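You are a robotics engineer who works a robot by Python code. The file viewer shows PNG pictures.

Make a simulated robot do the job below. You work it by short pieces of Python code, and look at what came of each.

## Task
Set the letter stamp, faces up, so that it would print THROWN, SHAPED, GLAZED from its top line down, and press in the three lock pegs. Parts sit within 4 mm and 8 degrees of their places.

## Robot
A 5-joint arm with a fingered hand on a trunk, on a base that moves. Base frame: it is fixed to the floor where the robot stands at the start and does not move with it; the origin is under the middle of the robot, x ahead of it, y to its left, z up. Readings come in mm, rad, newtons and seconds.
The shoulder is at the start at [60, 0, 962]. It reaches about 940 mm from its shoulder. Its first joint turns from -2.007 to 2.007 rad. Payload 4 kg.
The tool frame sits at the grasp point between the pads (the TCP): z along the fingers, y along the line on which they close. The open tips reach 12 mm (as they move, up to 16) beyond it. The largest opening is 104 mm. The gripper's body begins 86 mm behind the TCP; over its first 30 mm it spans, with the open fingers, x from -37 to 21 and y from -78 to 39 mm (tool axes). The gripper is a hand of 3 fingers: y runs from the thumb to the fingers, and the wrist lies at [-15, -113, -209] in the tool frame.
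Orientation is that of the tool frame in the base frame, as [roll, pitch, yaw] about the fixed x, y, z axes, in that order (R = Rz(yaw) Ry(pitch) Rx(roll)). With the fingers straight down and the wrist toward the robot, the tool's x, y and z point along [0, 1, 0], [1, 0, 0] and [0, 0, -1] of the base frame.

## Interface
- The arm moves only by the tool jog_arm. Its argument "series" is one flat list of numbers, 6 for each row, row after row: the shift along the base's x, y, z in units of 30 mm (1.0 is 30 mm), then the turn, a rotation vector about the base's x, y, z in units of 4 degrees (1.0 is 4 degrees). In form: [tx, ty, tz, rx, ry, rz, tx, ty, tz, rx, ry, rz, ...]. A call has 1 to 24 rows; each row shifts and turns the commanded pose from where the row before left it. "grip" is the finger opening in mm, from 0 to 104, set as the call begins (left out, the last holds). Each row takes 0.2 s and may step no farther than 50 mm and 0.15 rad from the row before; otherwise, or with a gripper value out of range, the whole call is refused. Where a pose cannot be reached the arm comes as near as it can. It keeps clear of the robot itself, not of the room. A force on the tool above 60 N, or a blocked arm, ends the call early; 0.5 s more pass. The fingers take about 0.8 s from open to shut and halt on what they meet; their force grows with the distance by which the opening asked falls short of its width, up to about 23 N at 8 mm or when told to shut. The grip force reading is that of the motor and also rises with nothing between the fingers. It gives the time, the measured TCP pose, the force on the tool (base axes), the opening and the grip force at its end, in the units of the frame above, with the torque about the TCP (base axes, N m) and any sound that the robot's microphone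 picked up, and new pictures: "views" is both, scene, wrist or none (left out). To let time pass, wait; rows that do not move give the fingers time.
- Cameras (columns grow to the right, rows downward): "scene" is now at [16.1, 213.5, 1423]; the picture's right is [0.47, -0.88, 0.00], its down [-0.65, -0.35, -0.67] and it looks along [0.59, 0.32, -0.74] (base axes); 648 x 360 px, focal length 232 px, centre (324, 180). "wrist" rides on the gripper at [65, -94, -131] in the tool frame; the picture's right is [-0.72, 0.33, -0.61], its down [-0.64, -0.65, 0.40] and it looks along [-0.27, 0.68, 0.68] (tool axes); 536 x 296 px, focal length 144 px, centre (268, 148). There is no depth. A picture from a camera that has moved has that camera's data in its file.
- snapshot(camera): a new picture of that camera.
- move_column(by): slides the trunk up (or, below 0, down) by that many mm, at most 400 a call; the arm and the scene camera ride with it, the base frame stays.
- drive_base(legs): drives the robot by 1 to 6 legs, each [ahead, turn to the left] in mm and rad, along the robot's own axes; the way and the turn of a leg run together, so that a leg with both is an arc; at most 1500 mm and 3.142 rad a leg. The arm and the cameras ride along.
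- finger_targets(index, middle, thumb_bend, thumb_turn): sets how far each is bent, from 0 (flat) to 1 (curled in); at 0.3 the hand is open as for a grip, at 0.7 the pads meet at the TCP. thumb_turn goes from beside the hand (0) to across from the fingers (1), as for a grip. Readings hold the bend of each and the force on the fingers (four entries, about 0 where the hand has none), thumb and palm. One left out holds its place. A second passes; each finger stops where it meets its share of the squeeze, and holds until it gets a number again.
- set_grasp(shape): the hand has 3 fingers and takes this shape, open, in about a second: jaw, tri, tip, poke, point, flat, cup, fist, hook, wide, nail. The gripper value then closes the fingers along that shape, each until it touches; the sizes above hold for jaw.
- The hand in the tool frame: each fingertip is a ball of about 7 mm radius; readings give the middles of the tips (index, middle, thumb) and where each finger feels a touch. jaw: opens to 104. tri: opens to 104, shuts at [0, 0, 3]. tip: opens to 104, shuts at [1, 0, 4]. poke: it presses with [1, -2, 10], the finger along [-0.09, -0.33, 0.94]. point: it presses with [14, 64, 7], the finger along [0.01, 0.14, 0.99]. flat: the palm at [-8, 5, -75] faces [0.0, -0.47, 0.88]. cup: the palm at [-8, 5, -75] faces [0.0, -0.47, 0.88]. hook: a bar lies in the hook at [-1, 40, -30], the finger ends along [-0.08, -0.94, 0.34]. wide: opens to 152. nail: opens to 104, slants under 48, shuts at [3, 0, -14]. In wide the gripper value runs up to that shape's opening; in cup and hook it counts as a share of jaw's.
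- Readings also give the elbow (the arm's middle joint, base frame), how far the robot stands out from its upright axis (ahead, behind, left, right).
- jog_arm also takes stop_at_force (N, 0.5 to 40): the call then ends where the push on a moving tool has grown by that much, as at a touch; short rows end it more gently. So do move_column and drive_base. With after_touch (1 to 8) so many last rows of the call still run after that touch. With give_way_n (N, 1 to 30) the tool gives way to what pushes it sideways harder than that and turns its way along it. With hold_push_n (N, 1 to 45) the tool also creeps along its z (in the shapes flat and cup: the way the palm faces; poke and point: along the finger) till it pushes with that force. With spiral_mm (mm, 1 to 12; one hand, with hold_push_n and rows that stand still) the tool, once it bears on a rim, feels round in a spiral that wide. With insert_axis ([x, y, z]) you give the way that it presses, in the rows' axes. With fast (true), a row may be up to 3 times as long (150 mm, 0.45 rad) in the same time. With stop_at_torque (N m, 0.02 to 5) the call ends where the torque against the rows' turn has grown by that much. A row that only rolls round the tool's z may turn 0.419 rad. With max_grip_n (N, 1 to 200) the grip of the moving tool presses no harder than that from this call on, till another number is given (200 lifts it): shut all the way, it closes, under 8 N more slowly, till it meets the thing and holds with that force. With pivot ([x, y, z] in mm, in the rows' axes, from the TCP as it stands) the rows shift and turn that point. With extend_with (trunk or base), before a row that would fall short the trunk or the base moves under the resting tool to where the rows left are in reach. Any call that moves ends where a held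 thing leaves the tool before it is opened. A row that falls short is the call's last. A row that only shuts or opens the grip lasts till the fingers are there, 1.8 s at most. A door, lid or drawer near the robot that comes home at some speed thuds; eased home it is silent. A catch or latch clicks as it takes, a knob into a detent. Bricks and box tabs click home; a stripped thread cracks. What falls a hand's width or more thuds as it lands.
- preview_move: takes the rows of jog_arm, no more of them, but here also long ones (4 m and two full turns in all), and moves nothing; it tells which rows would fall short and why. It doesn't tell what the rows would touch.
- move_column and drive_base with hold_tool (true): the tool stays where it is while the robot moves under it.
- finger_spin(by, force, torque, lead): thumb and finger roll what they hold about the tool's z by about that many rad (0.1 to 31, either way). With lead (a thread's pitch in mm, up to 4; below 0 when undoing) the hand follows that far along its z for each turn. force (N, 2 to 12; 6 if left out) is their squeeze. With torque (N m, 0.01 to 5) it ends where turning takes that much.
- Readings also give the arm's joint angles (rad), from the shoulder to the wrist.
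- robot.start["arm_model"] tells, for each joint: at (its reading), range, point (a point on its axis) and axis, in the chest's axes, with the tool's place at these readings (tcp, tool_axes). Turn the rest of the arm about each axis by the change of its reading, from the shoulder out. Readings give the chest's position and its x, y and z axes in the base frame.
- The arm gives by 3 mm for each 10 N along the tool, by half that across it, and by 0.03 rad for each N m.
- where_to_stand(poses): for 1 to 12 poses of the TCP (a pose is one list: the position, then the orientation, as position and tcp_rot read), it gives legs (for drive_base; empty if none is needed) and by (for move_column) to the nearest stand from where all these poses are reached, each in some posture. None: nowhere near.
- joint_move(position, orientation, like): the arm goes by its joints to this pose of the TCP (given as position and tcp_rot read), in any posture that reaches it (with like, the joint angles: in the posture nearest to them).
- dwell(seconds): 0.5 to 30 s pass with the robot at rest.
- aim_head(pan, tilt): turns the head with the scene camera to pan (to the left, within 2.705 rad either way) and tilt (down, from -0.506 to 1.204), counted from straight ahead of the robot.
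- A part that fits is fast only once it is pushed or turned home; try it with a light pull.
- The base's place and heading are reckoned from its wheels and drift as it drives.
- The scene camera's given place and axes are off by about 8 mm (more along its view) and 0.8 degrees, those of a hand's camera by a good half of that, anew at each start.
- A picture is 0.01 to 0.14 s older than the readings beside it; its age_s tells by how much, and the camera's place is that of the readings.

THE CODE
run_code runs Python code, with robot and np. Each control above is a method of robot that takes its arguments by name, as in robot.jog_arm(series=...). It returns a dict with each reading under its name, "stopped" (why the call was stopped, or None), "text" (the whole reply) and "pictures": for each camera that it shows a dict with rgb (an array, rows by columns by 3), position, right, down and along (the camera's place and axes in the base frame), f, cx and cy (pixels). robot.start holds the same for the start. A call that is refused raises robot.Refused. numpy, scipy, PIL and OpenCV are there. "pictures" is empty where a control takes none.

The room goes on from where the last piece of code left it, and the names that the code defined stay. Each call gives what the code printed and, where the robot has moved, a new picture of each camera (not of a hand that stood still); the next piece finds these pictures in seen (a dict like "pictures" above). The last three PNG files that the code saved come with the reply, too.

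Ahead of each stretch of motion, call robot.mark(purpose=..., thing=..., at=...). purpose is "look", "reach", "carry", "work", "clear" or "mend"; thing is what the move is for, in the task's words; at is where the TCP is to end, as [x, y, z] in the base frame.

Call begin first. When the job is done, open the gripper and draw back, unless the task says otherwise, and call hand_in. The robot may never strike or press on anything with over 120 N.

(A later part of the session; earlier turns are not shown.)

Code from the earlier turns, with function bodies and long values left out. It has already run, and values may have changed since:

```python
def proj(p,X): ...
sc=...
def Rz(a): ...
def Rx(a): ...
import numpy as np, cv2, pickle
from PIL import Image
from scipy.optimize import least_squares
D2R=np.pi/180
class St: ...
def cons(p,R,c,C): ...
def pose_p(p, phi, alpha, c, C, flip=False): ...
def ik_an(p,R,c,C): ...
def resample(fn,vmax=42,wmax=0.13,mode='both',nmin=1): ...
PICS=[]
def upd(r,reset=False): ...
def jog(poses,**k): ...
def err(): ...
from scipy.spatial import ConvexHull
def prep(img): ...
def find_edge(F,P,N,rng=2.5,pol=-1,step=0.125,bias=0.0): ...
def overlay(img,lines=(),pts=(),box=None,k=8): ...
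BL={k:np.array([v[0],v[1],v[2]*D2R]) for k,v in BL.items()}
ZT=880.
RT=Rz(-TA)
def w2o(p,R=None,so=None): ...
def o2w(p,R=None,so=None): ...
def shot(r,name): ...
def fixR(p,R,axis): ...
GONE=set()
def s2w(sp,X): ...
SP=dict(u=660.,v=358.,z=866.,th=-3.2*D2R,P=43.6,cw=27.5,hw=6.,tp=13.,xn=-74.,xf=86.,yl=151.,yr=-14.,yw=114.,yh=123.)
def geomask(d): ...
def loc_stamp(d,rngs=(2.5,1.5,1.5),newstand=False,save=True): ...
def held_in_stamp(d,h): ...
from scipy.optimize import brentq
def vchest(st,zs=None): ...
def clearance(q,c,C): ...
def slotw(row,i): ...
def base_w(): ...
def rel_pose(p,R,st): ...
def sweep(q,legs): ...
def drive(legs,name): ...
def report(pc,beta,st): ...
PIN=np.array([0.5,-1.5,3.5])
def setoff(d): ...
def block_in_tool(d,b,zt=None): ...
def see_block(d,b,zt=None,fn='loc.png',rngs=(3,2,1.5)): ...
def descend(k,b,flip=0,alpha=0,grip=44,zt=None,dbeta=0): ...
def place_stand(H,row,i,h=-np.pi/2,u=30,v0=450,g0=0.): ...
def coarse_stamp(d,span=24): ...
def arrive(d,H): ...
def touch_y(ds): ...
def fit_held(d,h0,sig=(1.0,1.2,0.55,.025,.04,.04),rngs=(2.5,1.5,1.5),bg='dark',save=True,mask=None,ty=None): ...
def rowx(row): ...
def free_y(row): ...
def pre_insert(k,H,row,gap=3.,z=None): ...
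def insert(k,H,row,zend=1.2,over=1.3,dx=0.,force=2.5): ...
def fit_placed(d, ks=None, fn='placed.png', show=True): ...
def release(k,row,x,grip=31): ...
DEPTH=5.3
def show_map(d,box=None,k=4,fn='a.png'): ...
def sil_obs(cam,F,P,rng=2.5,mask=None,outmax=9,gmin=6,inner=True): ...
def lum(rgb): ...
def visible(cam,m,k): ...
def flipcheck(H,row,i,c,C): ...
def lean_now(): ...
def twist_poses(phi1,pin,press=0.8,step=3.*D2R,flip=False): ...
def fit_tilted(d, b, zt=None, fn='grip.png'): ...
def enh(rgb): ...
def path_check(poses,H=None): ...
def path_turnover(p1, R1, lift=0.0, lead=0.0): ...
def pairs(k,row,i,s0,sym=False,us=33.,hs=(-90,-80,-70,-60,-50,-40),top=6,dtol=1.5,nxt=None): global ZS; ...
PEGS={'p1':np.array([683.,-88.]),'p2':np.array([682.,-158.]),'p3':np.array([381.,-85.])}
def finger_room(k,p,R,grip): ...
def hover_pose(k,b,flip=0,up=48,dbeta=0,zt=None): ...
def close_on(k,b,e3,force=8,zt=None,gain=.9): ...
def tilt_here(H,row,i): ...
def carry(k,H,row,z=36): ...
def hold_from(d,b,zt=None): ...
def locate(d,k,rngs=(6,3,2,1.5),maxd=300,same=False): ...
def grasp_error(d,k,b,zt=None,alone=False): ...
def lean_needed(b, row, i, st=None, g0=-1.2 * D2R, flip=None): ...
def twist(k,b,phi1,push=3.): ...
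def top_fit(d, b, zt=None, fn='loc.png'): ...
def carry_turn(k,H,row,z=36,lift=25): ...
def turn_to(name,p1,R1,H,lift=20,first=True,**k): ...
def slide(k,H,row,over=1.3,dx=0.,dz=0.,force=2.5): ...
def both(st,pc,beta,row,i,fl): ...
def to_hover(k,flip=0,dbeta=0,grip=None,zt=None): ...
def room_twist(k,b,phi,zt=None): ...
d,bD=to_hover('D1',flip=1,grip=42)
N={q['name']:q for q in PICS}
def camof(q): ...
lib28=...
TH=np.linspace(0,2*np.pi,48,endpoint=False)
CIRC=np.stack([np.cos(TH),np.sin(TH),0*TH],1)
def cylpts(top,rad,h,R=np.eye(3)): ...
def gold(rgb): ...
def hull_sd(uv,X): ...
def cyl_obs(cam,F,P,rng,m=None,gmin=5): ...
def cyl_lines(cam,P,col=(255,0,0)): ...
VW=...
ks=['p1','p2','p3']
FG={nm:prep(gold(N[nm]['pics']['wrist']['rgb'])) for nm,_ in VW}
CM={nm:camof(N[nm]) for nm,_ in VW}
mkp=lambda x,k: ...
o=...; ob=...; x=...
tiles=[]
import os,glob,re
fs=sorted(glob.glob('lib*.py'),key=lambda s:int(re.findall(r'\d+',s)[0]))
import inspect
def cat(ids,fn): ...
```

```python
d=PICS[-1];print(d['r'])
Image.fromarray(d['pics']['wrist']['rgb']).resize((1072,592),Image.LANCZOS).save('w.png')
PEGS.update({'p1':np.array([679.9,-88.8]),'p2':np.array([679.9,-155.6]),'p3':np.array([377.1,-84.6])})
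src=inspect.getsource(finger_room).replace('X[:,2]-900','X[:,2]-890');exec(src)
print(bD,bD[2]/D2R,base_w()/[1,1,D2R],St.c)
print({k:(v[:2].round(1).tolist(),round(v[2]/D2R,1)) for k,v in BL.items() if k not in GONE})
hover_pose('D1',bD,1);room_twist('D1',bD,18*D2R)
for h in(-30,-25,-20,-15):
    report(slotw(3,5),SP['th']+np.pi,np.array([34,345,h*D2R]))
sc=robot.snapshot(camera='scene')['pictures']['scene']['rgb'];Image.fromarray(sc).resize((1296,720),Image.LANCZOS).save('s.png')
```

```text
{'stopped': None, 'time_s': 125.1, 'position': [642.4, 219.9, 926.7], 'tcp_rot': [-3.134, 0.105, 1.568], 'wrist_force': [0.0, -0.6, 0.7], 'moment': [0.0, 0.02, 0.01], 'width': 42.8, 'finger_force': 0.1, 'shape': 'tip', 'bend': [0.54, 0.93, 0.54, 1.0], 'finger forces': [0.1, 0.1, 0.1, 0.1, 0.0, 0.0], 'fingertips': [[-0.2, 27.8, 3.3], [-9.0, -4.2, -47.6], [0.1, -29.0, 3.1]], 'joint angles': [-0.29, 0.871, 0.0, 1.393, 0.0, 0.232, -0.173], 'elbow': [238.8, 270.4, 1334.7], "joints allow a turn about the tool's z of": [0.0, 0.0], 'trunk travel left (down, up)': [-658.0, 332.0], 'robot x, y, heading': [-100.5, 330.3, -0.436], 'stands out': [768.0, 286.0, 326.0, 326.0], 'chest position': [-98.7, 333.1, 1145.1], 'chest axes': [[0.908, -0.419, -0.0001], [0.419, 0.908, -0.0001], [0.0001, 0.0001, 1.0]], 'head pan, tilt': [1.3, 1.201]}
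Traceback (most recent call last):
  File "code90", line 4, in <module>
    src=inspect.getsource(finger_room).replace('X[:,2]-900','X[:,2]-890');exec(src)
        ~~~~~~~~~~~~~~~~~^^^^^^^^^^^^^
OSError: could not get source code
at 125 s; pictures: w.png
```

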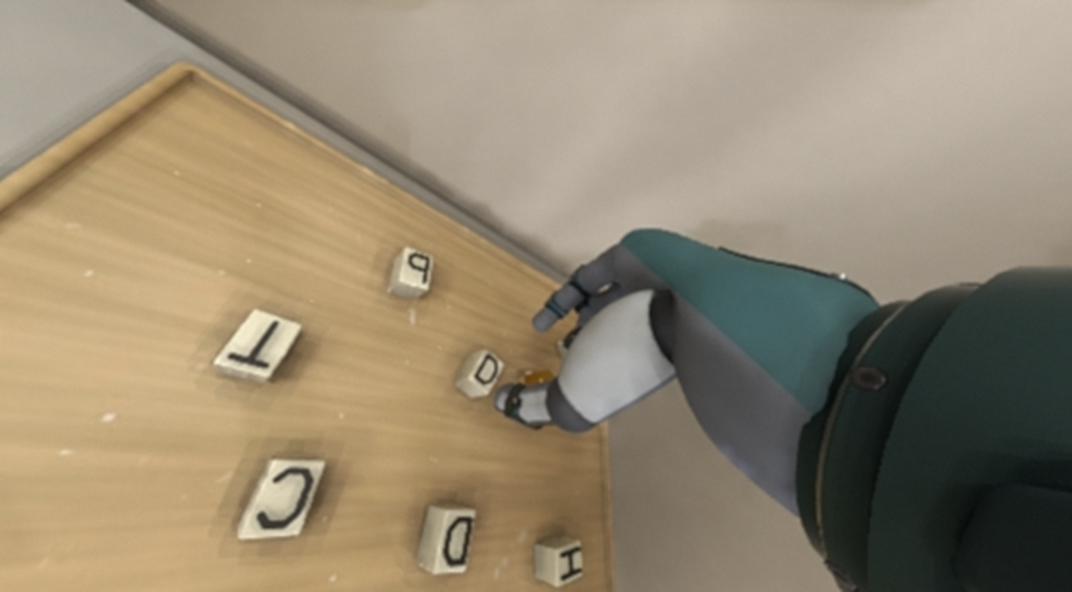

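```python
def finger_room(k,p,R,grip):
    hw=(grip+15.5)/2;sl=np.tan(np.radians(14+(44-grip)*.4));S=[]
    for z in(0,5,10,15,22):
        S+=[(0.5,hw-.5+z*sl*.8,4-z,7+z*.08),(0,-hw-.5-z*sl,3-z,7.3+z*.12)]
    S+=[(-9,30,-21,9.5),(-9,15,-22,8.5)]
    S=np.array(S);X=p+S[:,:3]@R.T;out=[]
    for j,b_ in BL.items():
        if j in GONE or j==k: continue
        L=(X-np.r_[b_[:2],ZT+1.5-11.5])@Rz(b_[2]);dd=np.linalg.norm(np.maximum(np.abs(L)-[13,9.5,11.5],0),axis=1)-S[:,3];out.append((dd.min(),j))
    for j,c_ in PEGS.items():
        if j in GONE or j==k: continue
        dd=np.hypot(np.maximum(np.linalg.norm(X[:,:2]-c_,axis=1)-8,0),np.maximum(X[:,2]-890,0))-S[:,3];out.append((dd.min(),j))
    return [(round(float(a),1),j) for a,j in sorted(out)[:3]]
print(bD,bD[2]/D2R,base_w()/[1,1,D2R],St.c)
print({k:(v[:2].round(1).tolist(),round(v[2]/D2R,1)) for k,v in BL.items() if k not in GONE})
hover_pose('D1',bD,1);room_twist('D1',bD,18*D2R)
for h in(-47,-40,-30,-25,-20,-15):
    report(slotw(3,5),SP['th']+np.pi,np.array([34,345,h*D2R]))
sc=robot.snapshot(camera='scene')['pictures']['scene']['rgb'];Image.fromarray(sc).resize((1296,720),Image.LANCZOS).save('s.png')
```

```text
[675.80338827 -36.44866068   2.72097918] 155.9006234242594 [ 35.04872638 346.96820691 -46.80823842] [ -98.7  333.1 1145.1]
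{'P': ([729.2, 29.5], np.float64(7.9)), 'A1': ([726.8, -143.9], np.float64(116.9)), 'T': ([661.4, 81.8], np.float64(174.1)), 'D1': ([676.3, -36.2], np.float64(157.7)), 'C': ([604.3, 50.2], np.float64(-0.7)), 'D2': ([583.6, -32.4], np.float64(-3.0)), 'H1': ([517.4, 11.8], np.float64(-81.3)), 'H2': ([564.1, -124.4], np.float64(-83.9)), 'N': ([509.2, -147.6], np.float64(46.8)), 'S': ([468.1, -49.1], np.float64(-19.6)), 'F': ([450.9, -155.2], np.float64(-0.3)), 'O': ([395.0, -168.0], np.float64(-40.0)), 'E1': ([391.7, 0.0], np.float64(47.9)), 'R': ([398.1, 130.3], np.float64(40.7)), 'W': ([575.5, 145.7], np.float64(48.6))}
lean -4.8 room {36: [(23.9, 'p1'), (42.9, 'D2'), (59.7, 'P')], 44: [(23.9, 'p1'), (40.6, 'D2'), (59.6, 'C')]}
room at lean 18 [(2.1, 'p1'), (49.0, 'D2'), (59.3, 'P')]
stand [ 34. 345. -47.] lean 18.7 q None clear None
stand [ 34. 345. -40.] lean 18.4 q None clear None
stand [ 34. 345. -30.] lean 17.7 q [-0.85  1.4   0.52  1.93 -2.65] clear 17
stand [ 34. 345. -25.] lean 17.4 q [-0.76  1.36  0.59  1.89 -2.66] clear 18
stand [ 34. 345. -20.] lean 17.0 q [-0.66  1.33  0.65  1.86 -2.67] clear 19
stand [ 34. 345. -15.] lean 16.5 q [-0.57  1.31  0.7   1.84 -2.68] clear 21
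at 125 s; pictures: s.png
```

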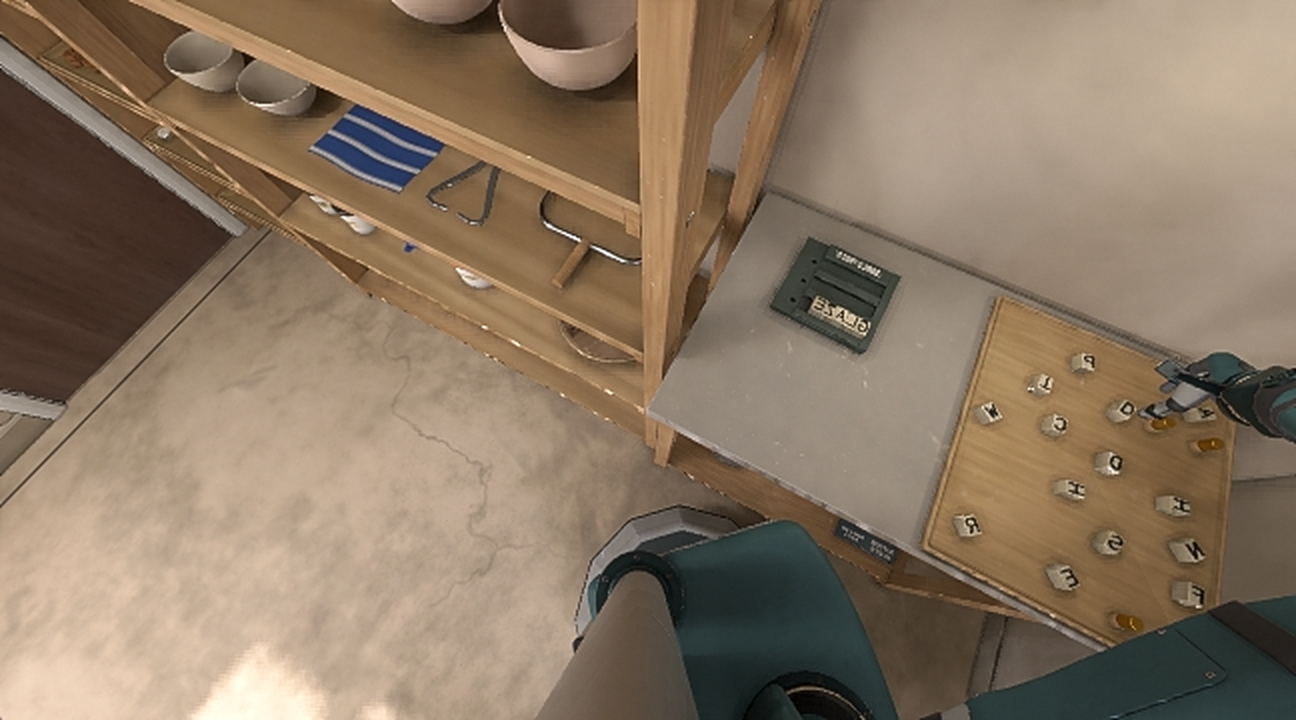

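```python
for phd in (-5,5,10,15,18):
    pc=w2o(np.r_[bD[:2],ZT-DEPTH]);R,be=pose_p(pc,phd*D2R,0,St.c,St.C);p,R=o2w(pc-R@PIN,R)
    grip=22;hw=(grip+15.5)/2;sl=np.tan(np.radians(14+(44-grip)*.4));S=[]
    for z in(0,5,10,15,22): S+=[(0.5,hw-.5+z*sl*.8,4-z,7+z*.08),(0,-hw-.5-z*sl,3-z,7.3+z*.12)]
    S+=[(-9,30,-21,9.5),(-9,15,-22,8.5)];S=np.array(S);X=p+S[:,:3]@R.T
    dd=np.hypot(np.maximum(np.linalg.norm(X[:,:2]-PEGS['p1'],axis=1)-8,0),np.maximum(X[:,2]-889,0))-S[:,3]
    i=dd.argmin();print(phd,'heading',round(np.arctan2(R[1,1],R[0,1])/D2R,1),dd.round(1),X[i].round(1))
```

```text
-5 heading -23.7 [31.5 47.2 31.4 48.4 31.3 49.6 31.4 50.9 32.5 53.4 24.6 26.4] [701.7 -55.8 902. ]
5 heading -37.8 [26.9 50.2 25.5 51.  24.1 51.9 22.9 52.9 22.5 55.  13.1 19.4] [693.6 -64.9 900.4]
10 heading -44.5 [24.8 51.3 22.9 52.1 20.9 53.  19.1 53.9 17.9 55.9  8.2 17.1] [688.7 -68.2 899.3]
15 heading -50.8 [23.1 52.3 20.6 53.1 18.2 53.9 15.8 54.8 14.  56.8  4.3 15.8] [683.7 -70.7 898. ]
18 heading -54.3 [22.2 52.8 19.5 53.5 16.8 54.4 14.2 55.3 12.1 57.3  2.7 15.5] [680.7 -71.7 897.2]
at 125 s; pictures: none, as the robot has not moved
```

```python
BL['D1']=bD.copy()
hover_pose('D1',bD,1,dbeta=6*D2R)
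report(slotw(3,5),SP['th']+np.pi+6*D2R,np.array([34,345,-22*D2R]))
d=descend('D1',bD,flip=1,grip=42,dbeta=6*D2R)
b,e3=grasp_error(d,'D1',bD)
```

```text
lean -9.1 room {36: [(29.0, 'p1'), (42.1, 'D2'), (55.2, 'P')], 44: [(29.0, 'p1'), (39.7, 'D2'), (55.7, 'P')]}
stand [ 34. 345. -22.] lean 11.6 q [-0.69  1.27  0.75  1.79 -2.81] clear 27
read-cmd [-1.4 -0.6 -0.1] [-0.0008 -0.0056 -0.0026] fk-cmd [-1.4 -2.7  0.9] [-0.0022 -0.0059 -0.0028]
stand offset [ 3.0139 -3.2715 -0.0073] dz 0.44 bias -0.09 rms 0.25 ['P', 'T', 'D1', 'C', 'D2', 'H2']
D1 fit [675.6 -37. ] 159.4 n 50 rms 0.25 map [675.8 -36.4] 155.9
pinch error (along, across, up) [ 1.73  0.08 -0.59] yaw -2.4 n 50 rms 0.25
at 126 s; pictures: scene, wrist, loc.png
```

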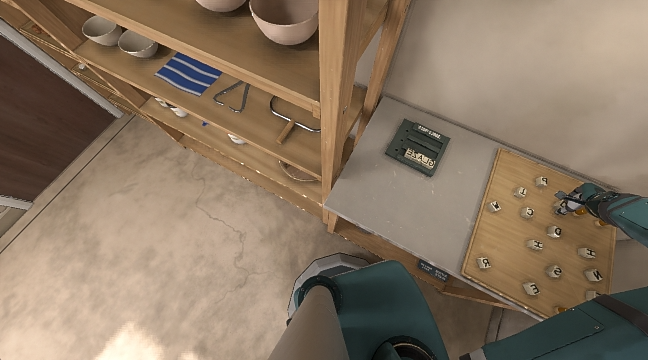

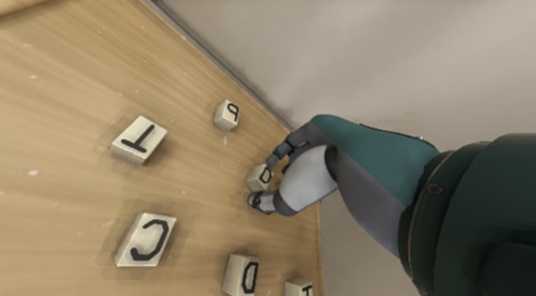

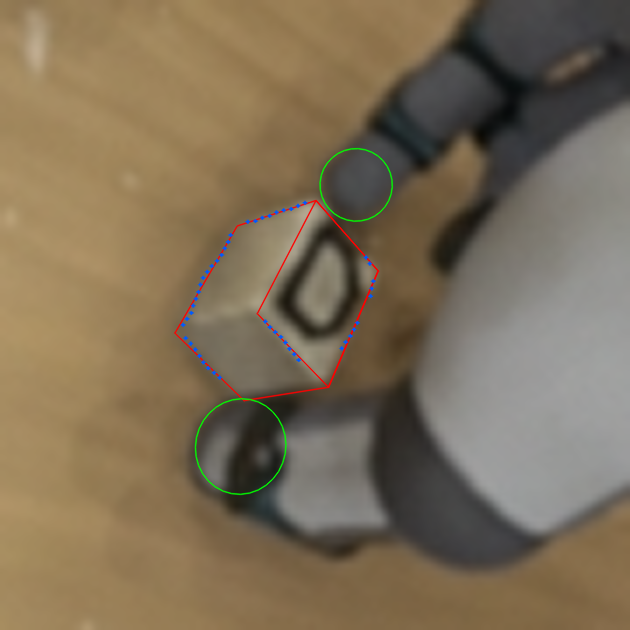

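```python
def close_on(k,b,e3,force=8,zt=None,gain=.9,dyaw=0.):
    e=RT.T@e3*gain;pc=St.p+St.R@PIN+e;R=Rz(dyaw)@St.R;p=pc-R@PIN
    for i in range(2): R=fixR(p,R,R[:,1]);p=pc-R@PIN
    poses=[(p,R)]*3
    if np.linalg.norm(e)<0.9 and dyaw==0: poses=[(St.p.copy(),St.R.copy())]
    dz=PICS[-1]['dv'][2]
    r=jog(poses,grip=0,max_grip_n=force,views='wrist')
    if not r.get('touch') or min(r['finger forces'][0],r['finger forces'][4])<.6*force: r=upd(robot.jog_arm(series=[0]*6,grip=0,views='wrist'))
    d=shot(r,k+'_grip');d['dv'][2]=.7*dz
    print('t',r['time_s'],'width',r['width'],'forces',r['finger forces'],'touch',r.get('touch'),'F',r['wrist_force'])
    return d
d=close_on('D1',b,e3,force=3.5,dyaw=3.5*D2R)
b=top_fit(d,b)
ph,ob=lean_needed(b,3,5,st=(35,347,-22*D2R));print(ph/D2R,ob/D2R,np.array(lean_now())/D2R)
```

```text
t 128.1 width 19.9 forces [3.8, 0.0, 0.0, 0.0, 3.7, 0.0] touch [[0.1, 13.3, 4.0], None, [-1.3, -13.1, 2.9]] F [-0.3, 0.3, 0.6]
block [677.3 -37.2] 160.3 expected [675.6 -37. ] 159.4 n 28 rms 0.31
11.161849086368912 -175.0612024955361 [-11.78393564  -0.20883629   7.34600423]
at 128 s; pictures: scene, wrist, loc.png
```

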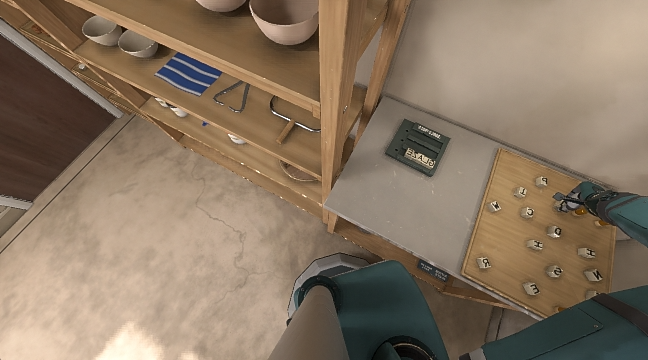

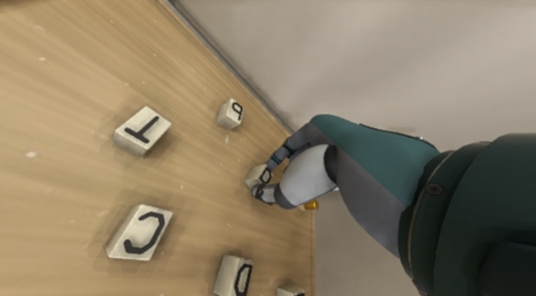

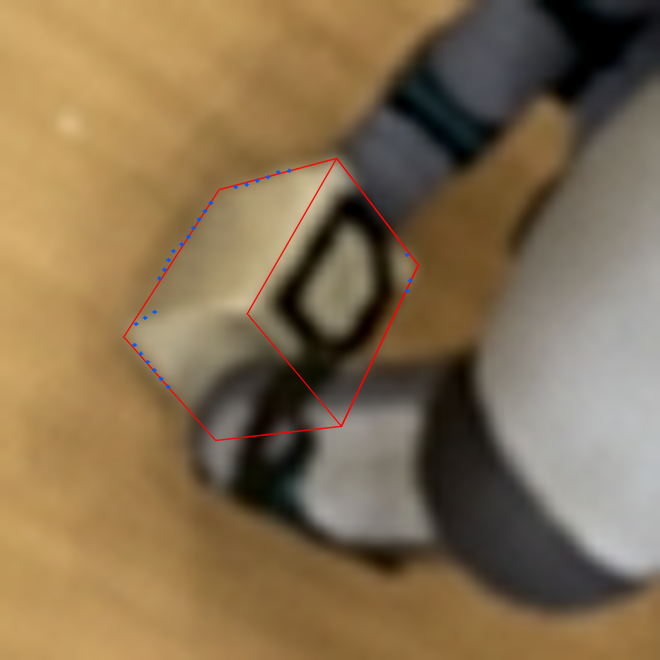

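```python
d,b2=twist('D1',b,12.5*D2R)
x,Ht=fit_tilted(d,b2)
b3=top_fit(d,b2)
print(lean_needed(b3,3,5,st=(35,347,-22*D2R))[0]/D2R,np.array(lean_now())/D2R)
```

```text
lean -11.8 -> 12.5 turn -33.1 rows 10
['time_s: 130.4', 'position: [640.6, 216.6, 878.6]', 'wrist_force: [0.0, 1.1, 2.5]', 'moment: [-0.02, 0.01, 0.05]', 'width: 19.5', 'finger_force: 3.7', 'finger forces: [3.9, 0.0, 0.0, 0.0, 3.8, 0.1]', 'fingertips: [[-0.1, 18.0, 4.3], [-9.2, -4.7, -53.8], [-1.0, -19.0, 3.3]]', 'touch: [[0.5, 13.4, 4.9], -, [-1.0, -13.1, 3.1]]'] sank 1.2
block [678.  -40.5] yaw 130.5 lean 3.6 n 31 rms 0.15
block [677.1 -37.8] 128.8 expected [677.3 -37.2] 127.2 n 32 rms 0.36
12.708792589633168 [ 12.56149171  -0.22453033 -25.87014507]
at 130 s; pictures: scene, wrist, grip.png, loc.png
```

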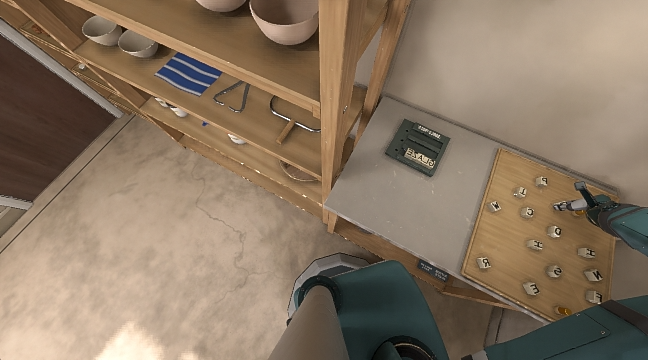

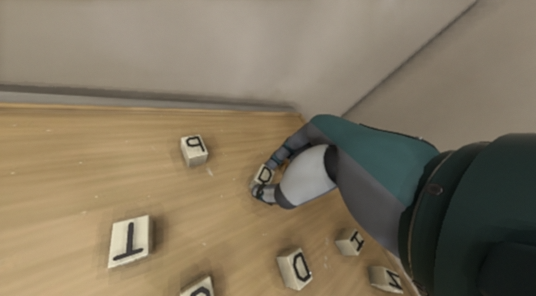

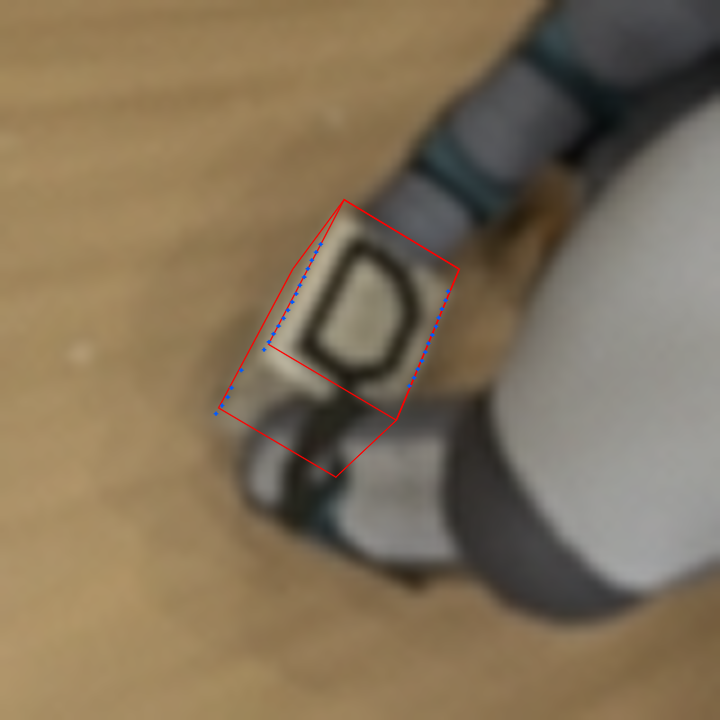

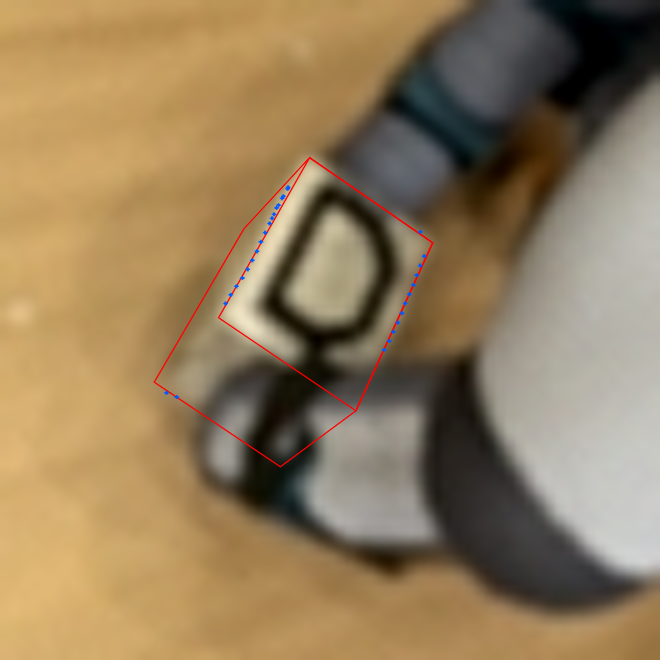

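```python
H0=hold_from(d,b3)
def place_at(H,row,i,st,z=0,dy=0):
    # world pose of the tool for the held block at a slot, seen from stand st; tilt follows
    c,C=vchest(st,St.c[2]);pos=s2w(SP,[rowx(row),9.5+19*i+dy,z])
    def mk(g):
        R=Rz(SP['th'])@Rx(g)@H[1].T;return pos-R@H[0],R
    g=brentq(lambda g:cons(*mk(g),c,C),-.7,.7);p,R=mk(g);q=ik_an(p,R,c,C)
    print('stand',(np.array(st)/[1,1,D2R]).round(1),'tilt',round(g/D2R,1),'q',None if q is None else q.round(2),'clear',None if q is None else round(clearance(q,c,C)))
    return p,R,g
s0=base_w()
for h in(-35,-30,-25,-22,-18): place_at(H0,3,5,np.r_[s0[:2],h*D2R]);place_at(H0,3,5,np.r_[s0[:2],h*D2R],z=42,dy=5)
```

```text
top in tool [ 1.84  0.15 -2.34] y before grip -0.54 axis [ 0.056 -0.998  0.008]
stand [ 34.7 347.1 -35. ] tilt -2.5 q [-0.94  1.4   0.51  1.93 -2.73] clear 19
stand [ 34.7 347.1 -35. ] tilt -2.9 q [-0.95  1.34  0.51  1.99 -2.72] clear 13
stand [ 34.7 347.1 -30. ] tilt -2.1 q [-0.84  1.36  0.59  1.89 -2.74] clear 21
stand [ 34.7 347.1 -30. ] tilt -2.6 q [-0.85  1.3   0.59  1.95 -2.72] clear 14
stand [ 34.7 347.1 -25. ] tilt -1.8 q [-0.75  1.33  0.65  1.85 -2.75] clear 22
stand [ 34.7 347.1 -25. ] tilt -2.2 q [-0.76  1.27  0.65  1.92 -2.73] clear 15
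stand [ 34.7 347.1 -22. ] tilt -1.5 q [-0.69  1.31  0.68  1.84 -2.75] clear 23
stand [ 34.7 347.1 -22. ] tilt -2.0 q [-0.7   1.25  0.68  1.9  -2.74] clear 16
stand [ 34.7 347.1 -18. ] tilt -1.2 q [-0.62  1.29  0.72  1.82 -2.76] clear 24
stand [ 34.7 347.1 -18. ] tilt -1.7 q [-0.63  1.23  0.72  1.88 -2.75] clear 18
at 130 s; pictures: grip.png
```

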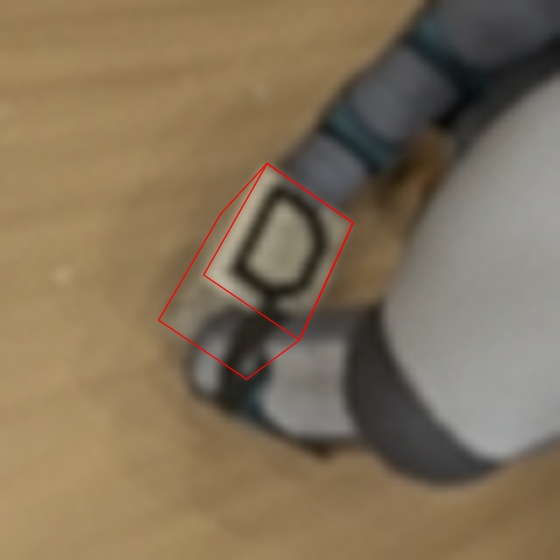

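```python
st=np.r_[base_w()[:2],-22*D2R];p,R,g=place_at(H0,3,5,st,z=42,dy=5)
pr,Rr=rel_pose(p,R,st);q=ik_an(pr,Rr,St.c,St.C);legs=[[0.,float(st[2]-base_w()[2])]];print('sweep',np.round(sweep(q,legs)),legs,o2w(pr).round())
assert sweep(q,legs)[0]>12
GONE.add('D1');St.off=np.zeros(3)
robot.mark(purpose='carry',thing='letter D',at=w2o(s2w(SP,[rowx(3),104.5,16])).round().tolist())
d=turn_to('D1_turned',pr,Rr,H0,lift=20,grip=0,max_grip_n=8)
print(d['r']['touch'],d['r']['width'],d['r']['finger forces'],d['r']['time_s']);err()
```

```text
stand [ 34.7 347.1 -22. ] tilt -2.0 q [-0.7   1.25  0.68  1.9  -2.74] clear 16
sweep [  4.  35.  35. 347.] [[0.0, 0.43266970647645353]] [618. 213. 929.]
Traceback (most recent call last):
  File "code97", line 3, in <module>
    assert sweep(q,legs)[0]>12
           ^^^^^^^^^^^^^^^^^^^
AssertionError
at 130 s; pictures: none, as the robot has not moved
```

```python
rad=np.r_[p[:2]-st[:2],0];rad/=np.linalg.norm(rad)
pr,Rr=rel_pose(p-22*rad+[0,0,4],R,st);Rr=fixR(pr,Rr,Rr[:,1]);q=ik_an(pr,Rr,St.c,St.C);print('sweep',np.round(sweep(q,legs)),legs,o2w(pr).round(),q.round(2))
assert sweep(q,legs)[0]>14
GONE.add('D1');St.off=np.zeros(3)
robot.mark(purpose='carry',thing='letter D',at=w2o(s2w(SP,[rowx(3),104.5,16])).round().tolist())
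d=turn_to('D1_turned',pr,Rr,H0,lift=20,grip=0,max_grip_n=8)
print(d['r']['touch'],d['r']['width'],d['r']['finger forces'],d['r']['time_s']);err()
if d['r']['touch'] and d['r']['touch'][0] and d['r']['touch'][2]:
    d=drive(legs,'D1_above');arrive(d,H0)
```

```text
sweep [ 20.  35.  35. 347.] [[0.0, 0.43266970647645353]] [596. 218. 933.] [-0.71  1.13  0.9   1.8  -2.73]
rows 24 clear 35.0 lowest 905.0
[[0.6, 13.6, 4.9], None, [-0.4, -13.3, 3.3]] 22.1 [7.2, 0.0, 0.1, 0.1, 7.3, 0.0] 135.7
read-cmd [ 0.1  0.5 -0.3] [ 0.0024  0.0007 -0.002 ] fk-cmd [-0.3 -1.7  0.5] [ 0.0014  0.0009 -0.0013]
base [ 34.9 347.2 -22.4] t 137.5
coarse [11.4 10.5 -1.5]
offset [-3.4527 -1.8988 -0.0174] was [-7.4861 -1.7715 -0.0073] dz -1.78 rms 0.95 edges 8 holes 2
touch [[0.3, 13.4, 4.1], None, [0.0, -13.3, 3.9]] width 22.1
held at [-67.9 100.8  43.2] [-2.  -0.  -0.9]
at 137 s; pictures: scene, wrist, stamp.png
```

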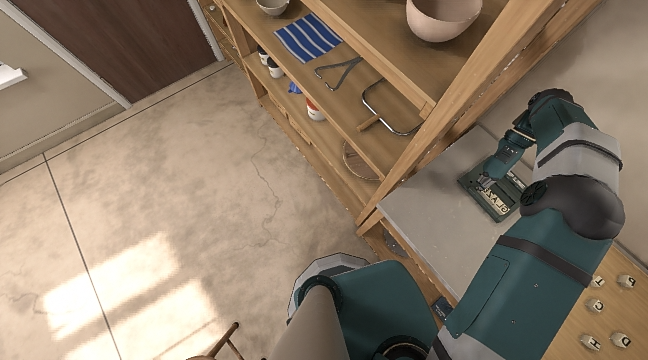

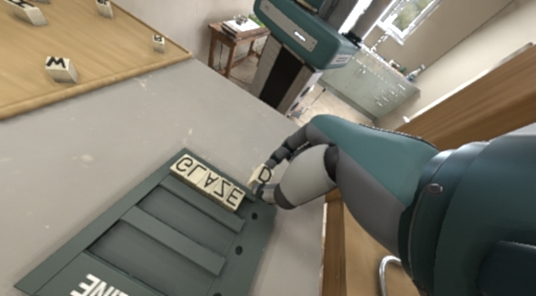

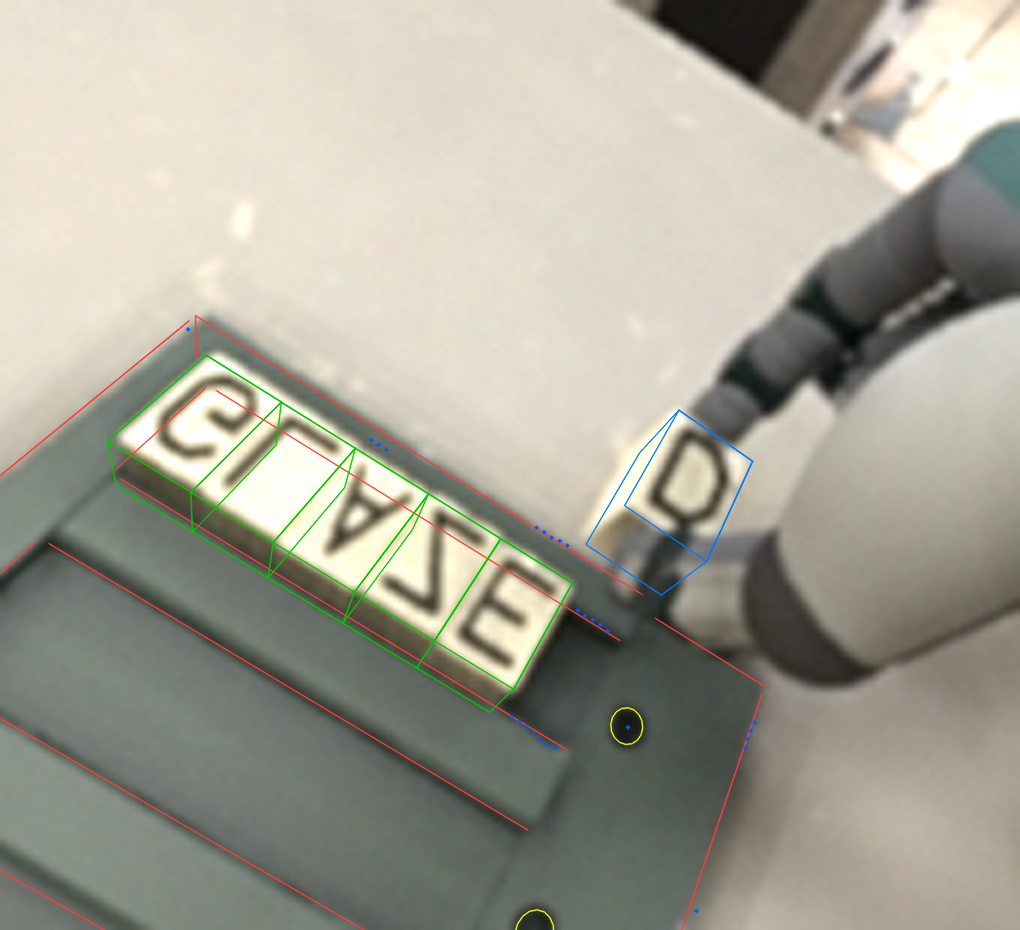

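```python
d=pre_insert('D1',H0,3,gap=3.5,z=SP['hw']+4.5)
H=fit_held(d,H0,ty=touch_y(PICS[-3:]))
d['held']=H;loc_stamp(d);print('held at',*[x.round(1) for x in held_in_stamp(d,H)]);print({k:round(float(v),1) for k,v in SP.items()})
```

```text
read-cmd [0.8 0.5 0.1] [ 0.0018 -0.0002 -0.0008] fk-cmd [ 0.8 -1.4  1. ] [ 0.0029 -0.0007 -0.0007]
offset [ 0.3577 -2.8327 -0.0031] was [-3.4527 -1.8988 -0.0174] dz -0.55 rms 0.27 edges 9 holes 2
held at [-43.  106.9  13.9] [-1.  -0.   0.8] aim -43.8 107.8 F [0.16 0.79 0.1 ] [[1.1, 13.5, 4.5], None, [-0.1, -12.9, 2.9]]
held shift [ 0.54 -0.    0.1 ] turn deg [ 0.2  0.9 -0.6] bias 0.35 n 12 rms 0.11 bottom [-1.96  0.03 18.53] touch y [0.17 0.33]
offset [ 0.3577 -2.8327 -0.0031] was [ 0.3577 -2.8327 -0.0031] dz -0.55 rms 0.27 edges 9 holes 2
held at [-42.9 106.1  13.9] [-1.8 -0.2  1.4]
{'u': 657.7, 'v': 356.1, 'z': 868.2, 'th': -0.1, 'P': 43.8, 'cw': 26.9, 'hw': 7.3, 'tp': 12.0, 'xn': -70.2, 'xf': 87.8, 'yl': 153.8, 'yr': -14.8, 'yw': 116.0, 'yh': 124.7}
at 139 s; pictures: scene, wrist, held.png, stamp.png
```

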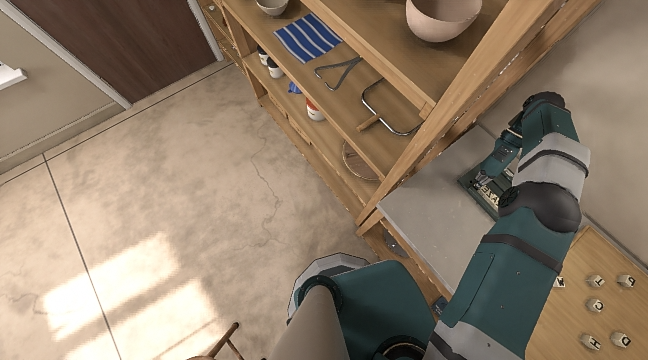

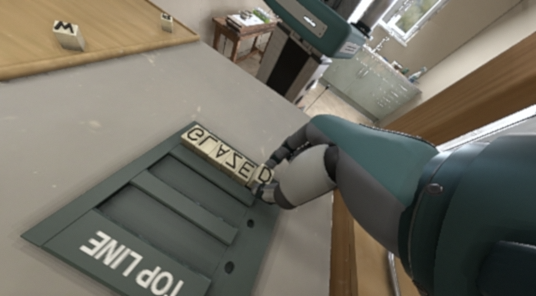

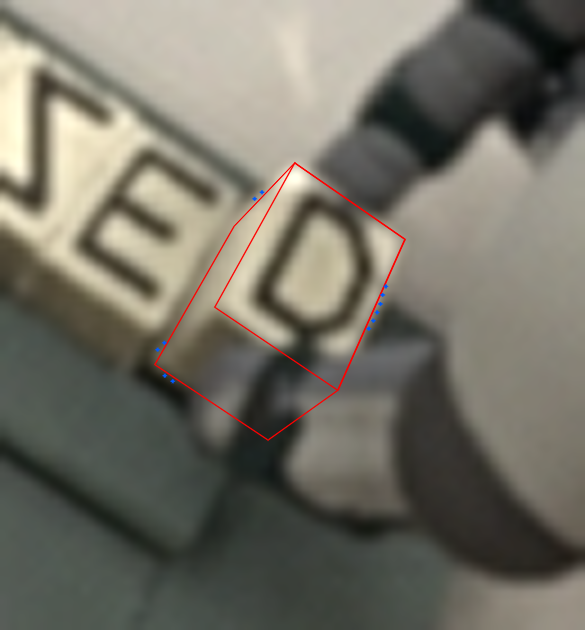

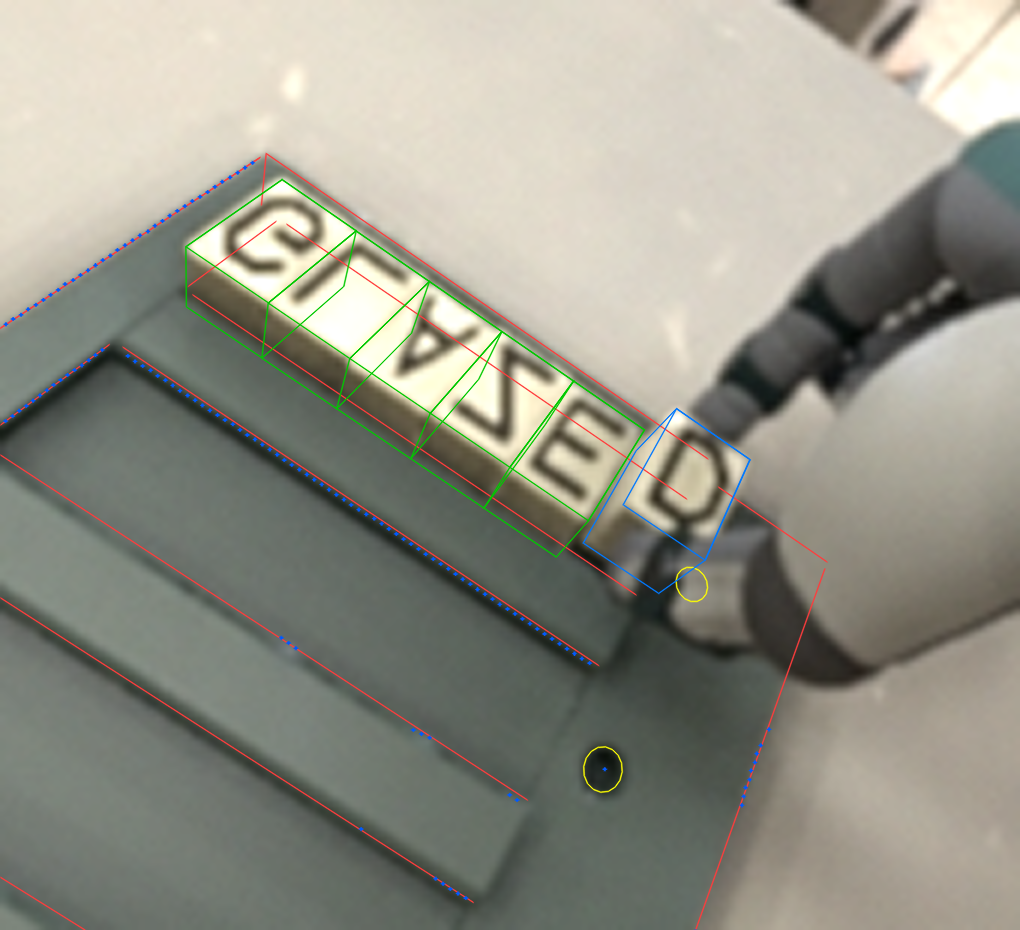

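```python
d,x=insert('D1',H,3,dx=.6,over=1.9,force=3)
```

```text
offset [ 0.9286 -2.9724 -0.0023] was [ 0.3577 -2.8327 -0.0031] dz 0.51 rms 0.28 edges 9 holes 2
rows 8 held at [-44.1 102.2   0.4] [-3.2  0.3 -0.1] aim -43.2 104.3 F [-0.22  2.81  0.2 ] [7.6, 0.1, 0.0, 0.0, 7.6, 0.0] [[-0.7, 14.4, 4.1], None, [-0.4, -12.2, 3.3]]
at 141 s; pictures: scene, wrist, stamp.png
```

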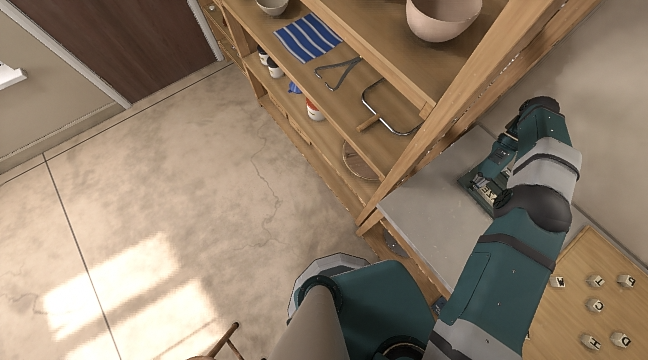

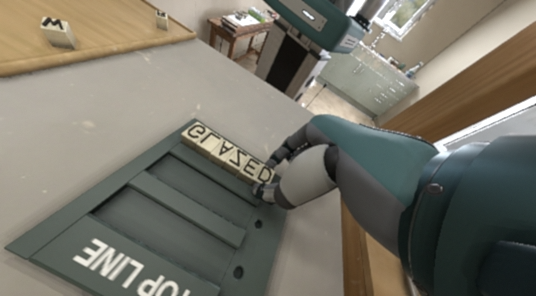

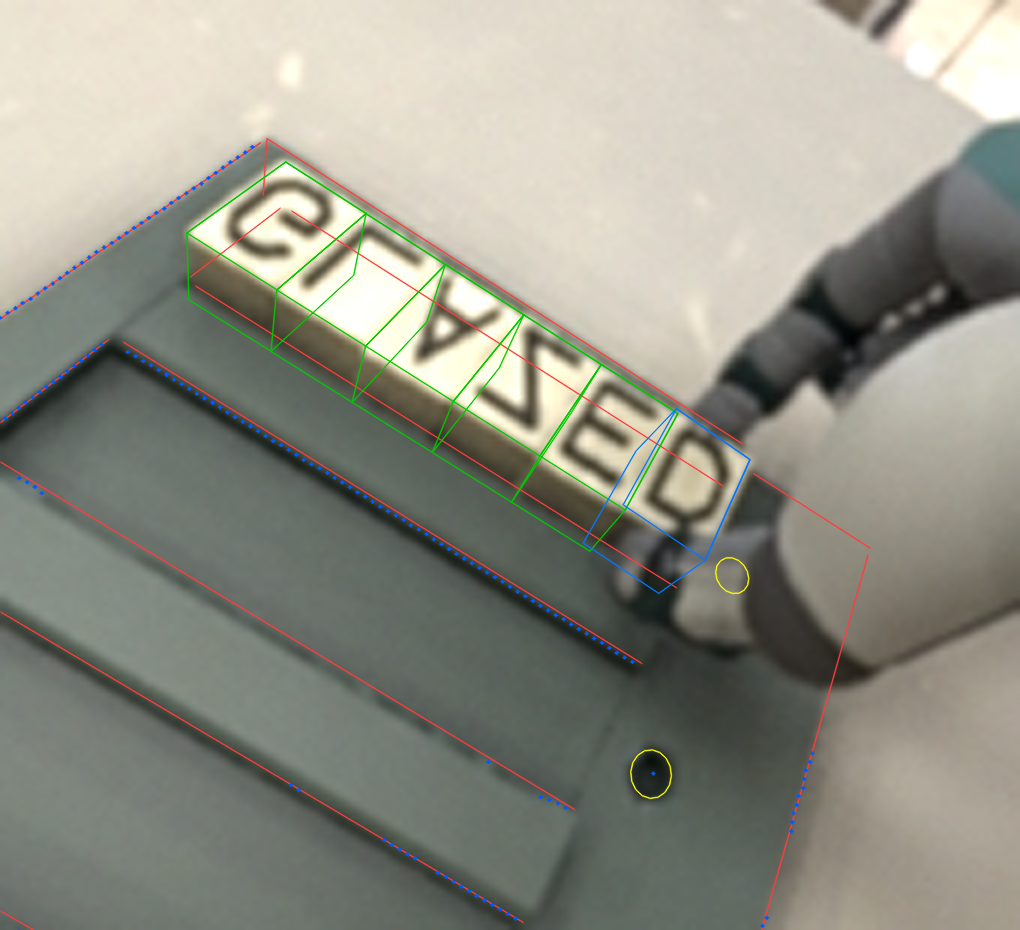

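```python
d=release('D1',3,x,grip=32)
fit_placed(d)
```

```text
{'stopped': None, 'time_s': 142.6, 'width': 30.5, 'wrist_force': [0.0, -0.3, -0.4]}
offset [ 0.0902 -3.0469 -0.0046] was [ 0.9286 -2.9724 -0.0023] dz -0.52 rms 0.36 edges 9 holes 2
D1 at [-43.7 103.6] -0.1 n 6 was [-43.8 104.3]
G at [-48.9   9.2] -0.5 n 18 was [-43.8   9.4]
L at [-43.8  28.4] 0.0 n 0 was [-43.8  28.4]
A2 at [-42.9  47.4] 0.3 n 19 was [-43.8  47.4]
Z at [-43.8  66.3] 0.0 n 0 was [-43.8  66.3]
E2 at [-43.1  85.3] 0.4 n 21 was [-43.8  85.3]
D1 at [-43.7 103.6] -0.1 n 6 was [-43.8 104.3]
at 143 s; pictures: scene, wrist, placed.png
```

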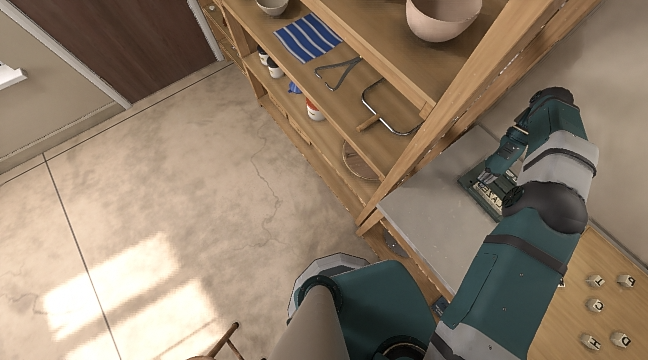

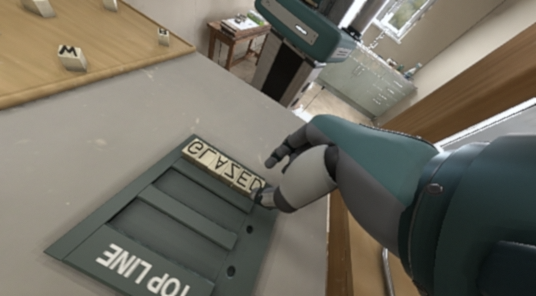

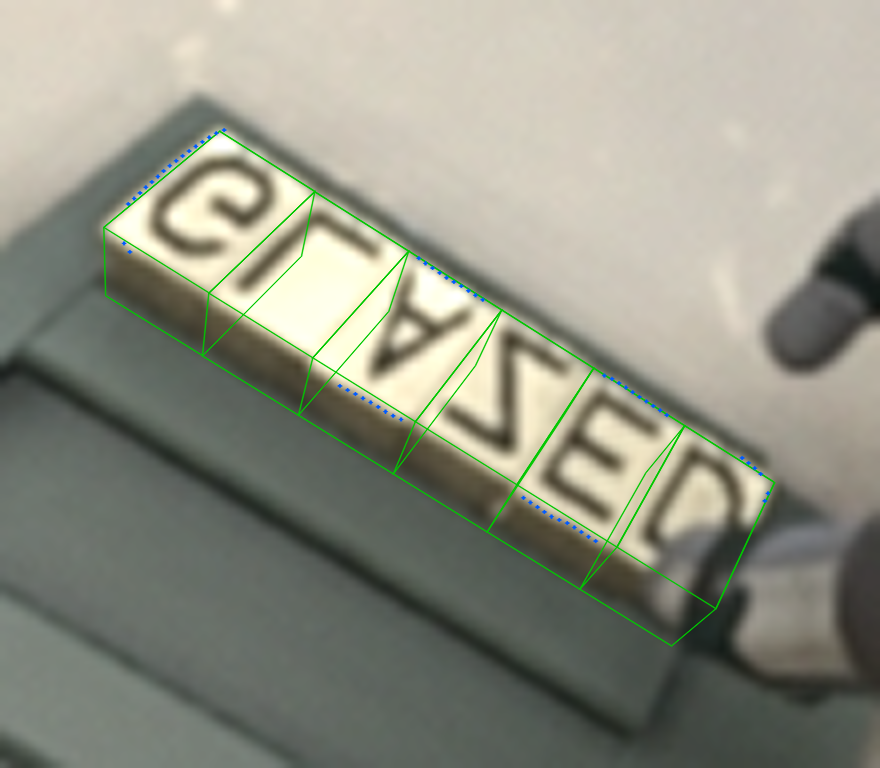

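```python
robot.mark(purpose='look',thing='letter board',at=St.p.round().tolist())
r=robot.aim_head(pan=0.15,tilt=1.05);upd(r)
p1,R1=hover_pose('S',BL['S'],0)
print(ik_an(p1,R1,St.c,St.C).round(2))
poses=resample(path_turnover(p1,R1,lift=45),vmax=48,wmax=0.215);A=path_check(poses);print(len(poses),A[:,:4].round())
```

```text
lean -19.6 room {36: [(40.4, 'E1'), (44.4, 'H1'), (62.8, 'D2')], 44: [(38.1, 'E1'), (44.9, 'H1'), (60.3, 'D2')]}
[ 0.37  0.52  2.11 -0.21 -0.53]
20 [[ 33. 911. 617. 454.]
 [ 45. 915. 612. 437.]
 [ 61. 920. 605. 413.]
 [ 83. 925. 595. 380.]
 [104. 929. 586. 349.]
 [125. 933. 577. 318.]
 [146. 936. 568. 288.]
 [166. 938. 560. 258.]
 [187. 940. 551. 229.]
 [207. 940. 543. 200.]
 [228. 940. 534. 172.]
 [237. 939. 526. 143.]
 [247. 938. 518. 114.]
 [251. 935. 509.  86.]
 [256. 933. 501.  57.]
 [264. 929. 492.  27.]
 [274. 926. 483.  -3.]
 [282. 922. 477. -26.]
 [289. 919. 472. -41.]
 [292. 918. 470. -49.]]
at 144 s; pictures: scene, wrist
```

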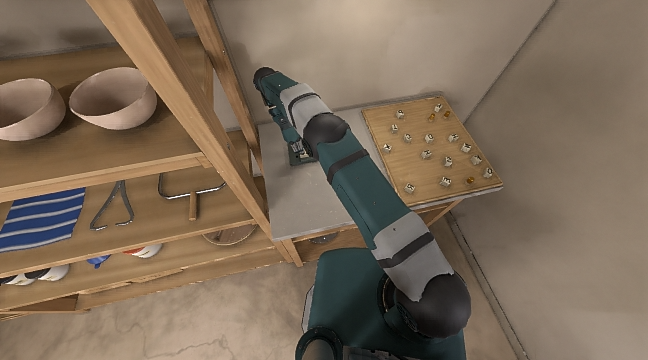

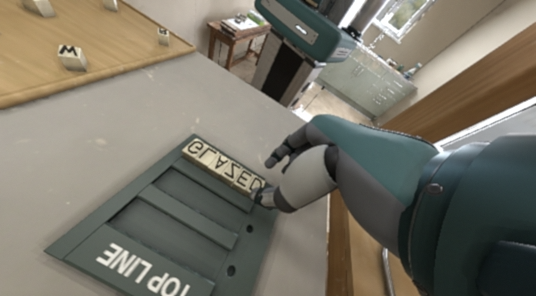

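```python
robot.mark(purpose='reach',thing='letter S',at=w2o(np.r_[BL['S'][:2],ZT-1]).round().tolist())
d=turn_to('S_hover',p1,R1,None,lift=30,first=False,grip=42);err()
b=locate(d,'S');show_map(d,fn='map.png')
```

```text
rows 20 clear 33.0 lowest 910.0
read-cmd [-0.1  0.7 -0.2] [-0.0002  0.0014 -0.0018] fk-cmd [ 0.3 -1.8  0.1] [-0.0013  0.0003 -0.0013]
stand offset [ 3.2802 -2.8073 -0.0104] dz 1.17 bias 0.01 rms 0.45 ['T', 'C', 'D2', 'H1', 'H2', 'N', 'S', 'E1']
S fit [467.5 -49.2] -21.1 n 66 rms 0.31 map [468.1 -49.1] -19.6
at 149 s; pictures: scene, wrist, loc.png, map.png
```

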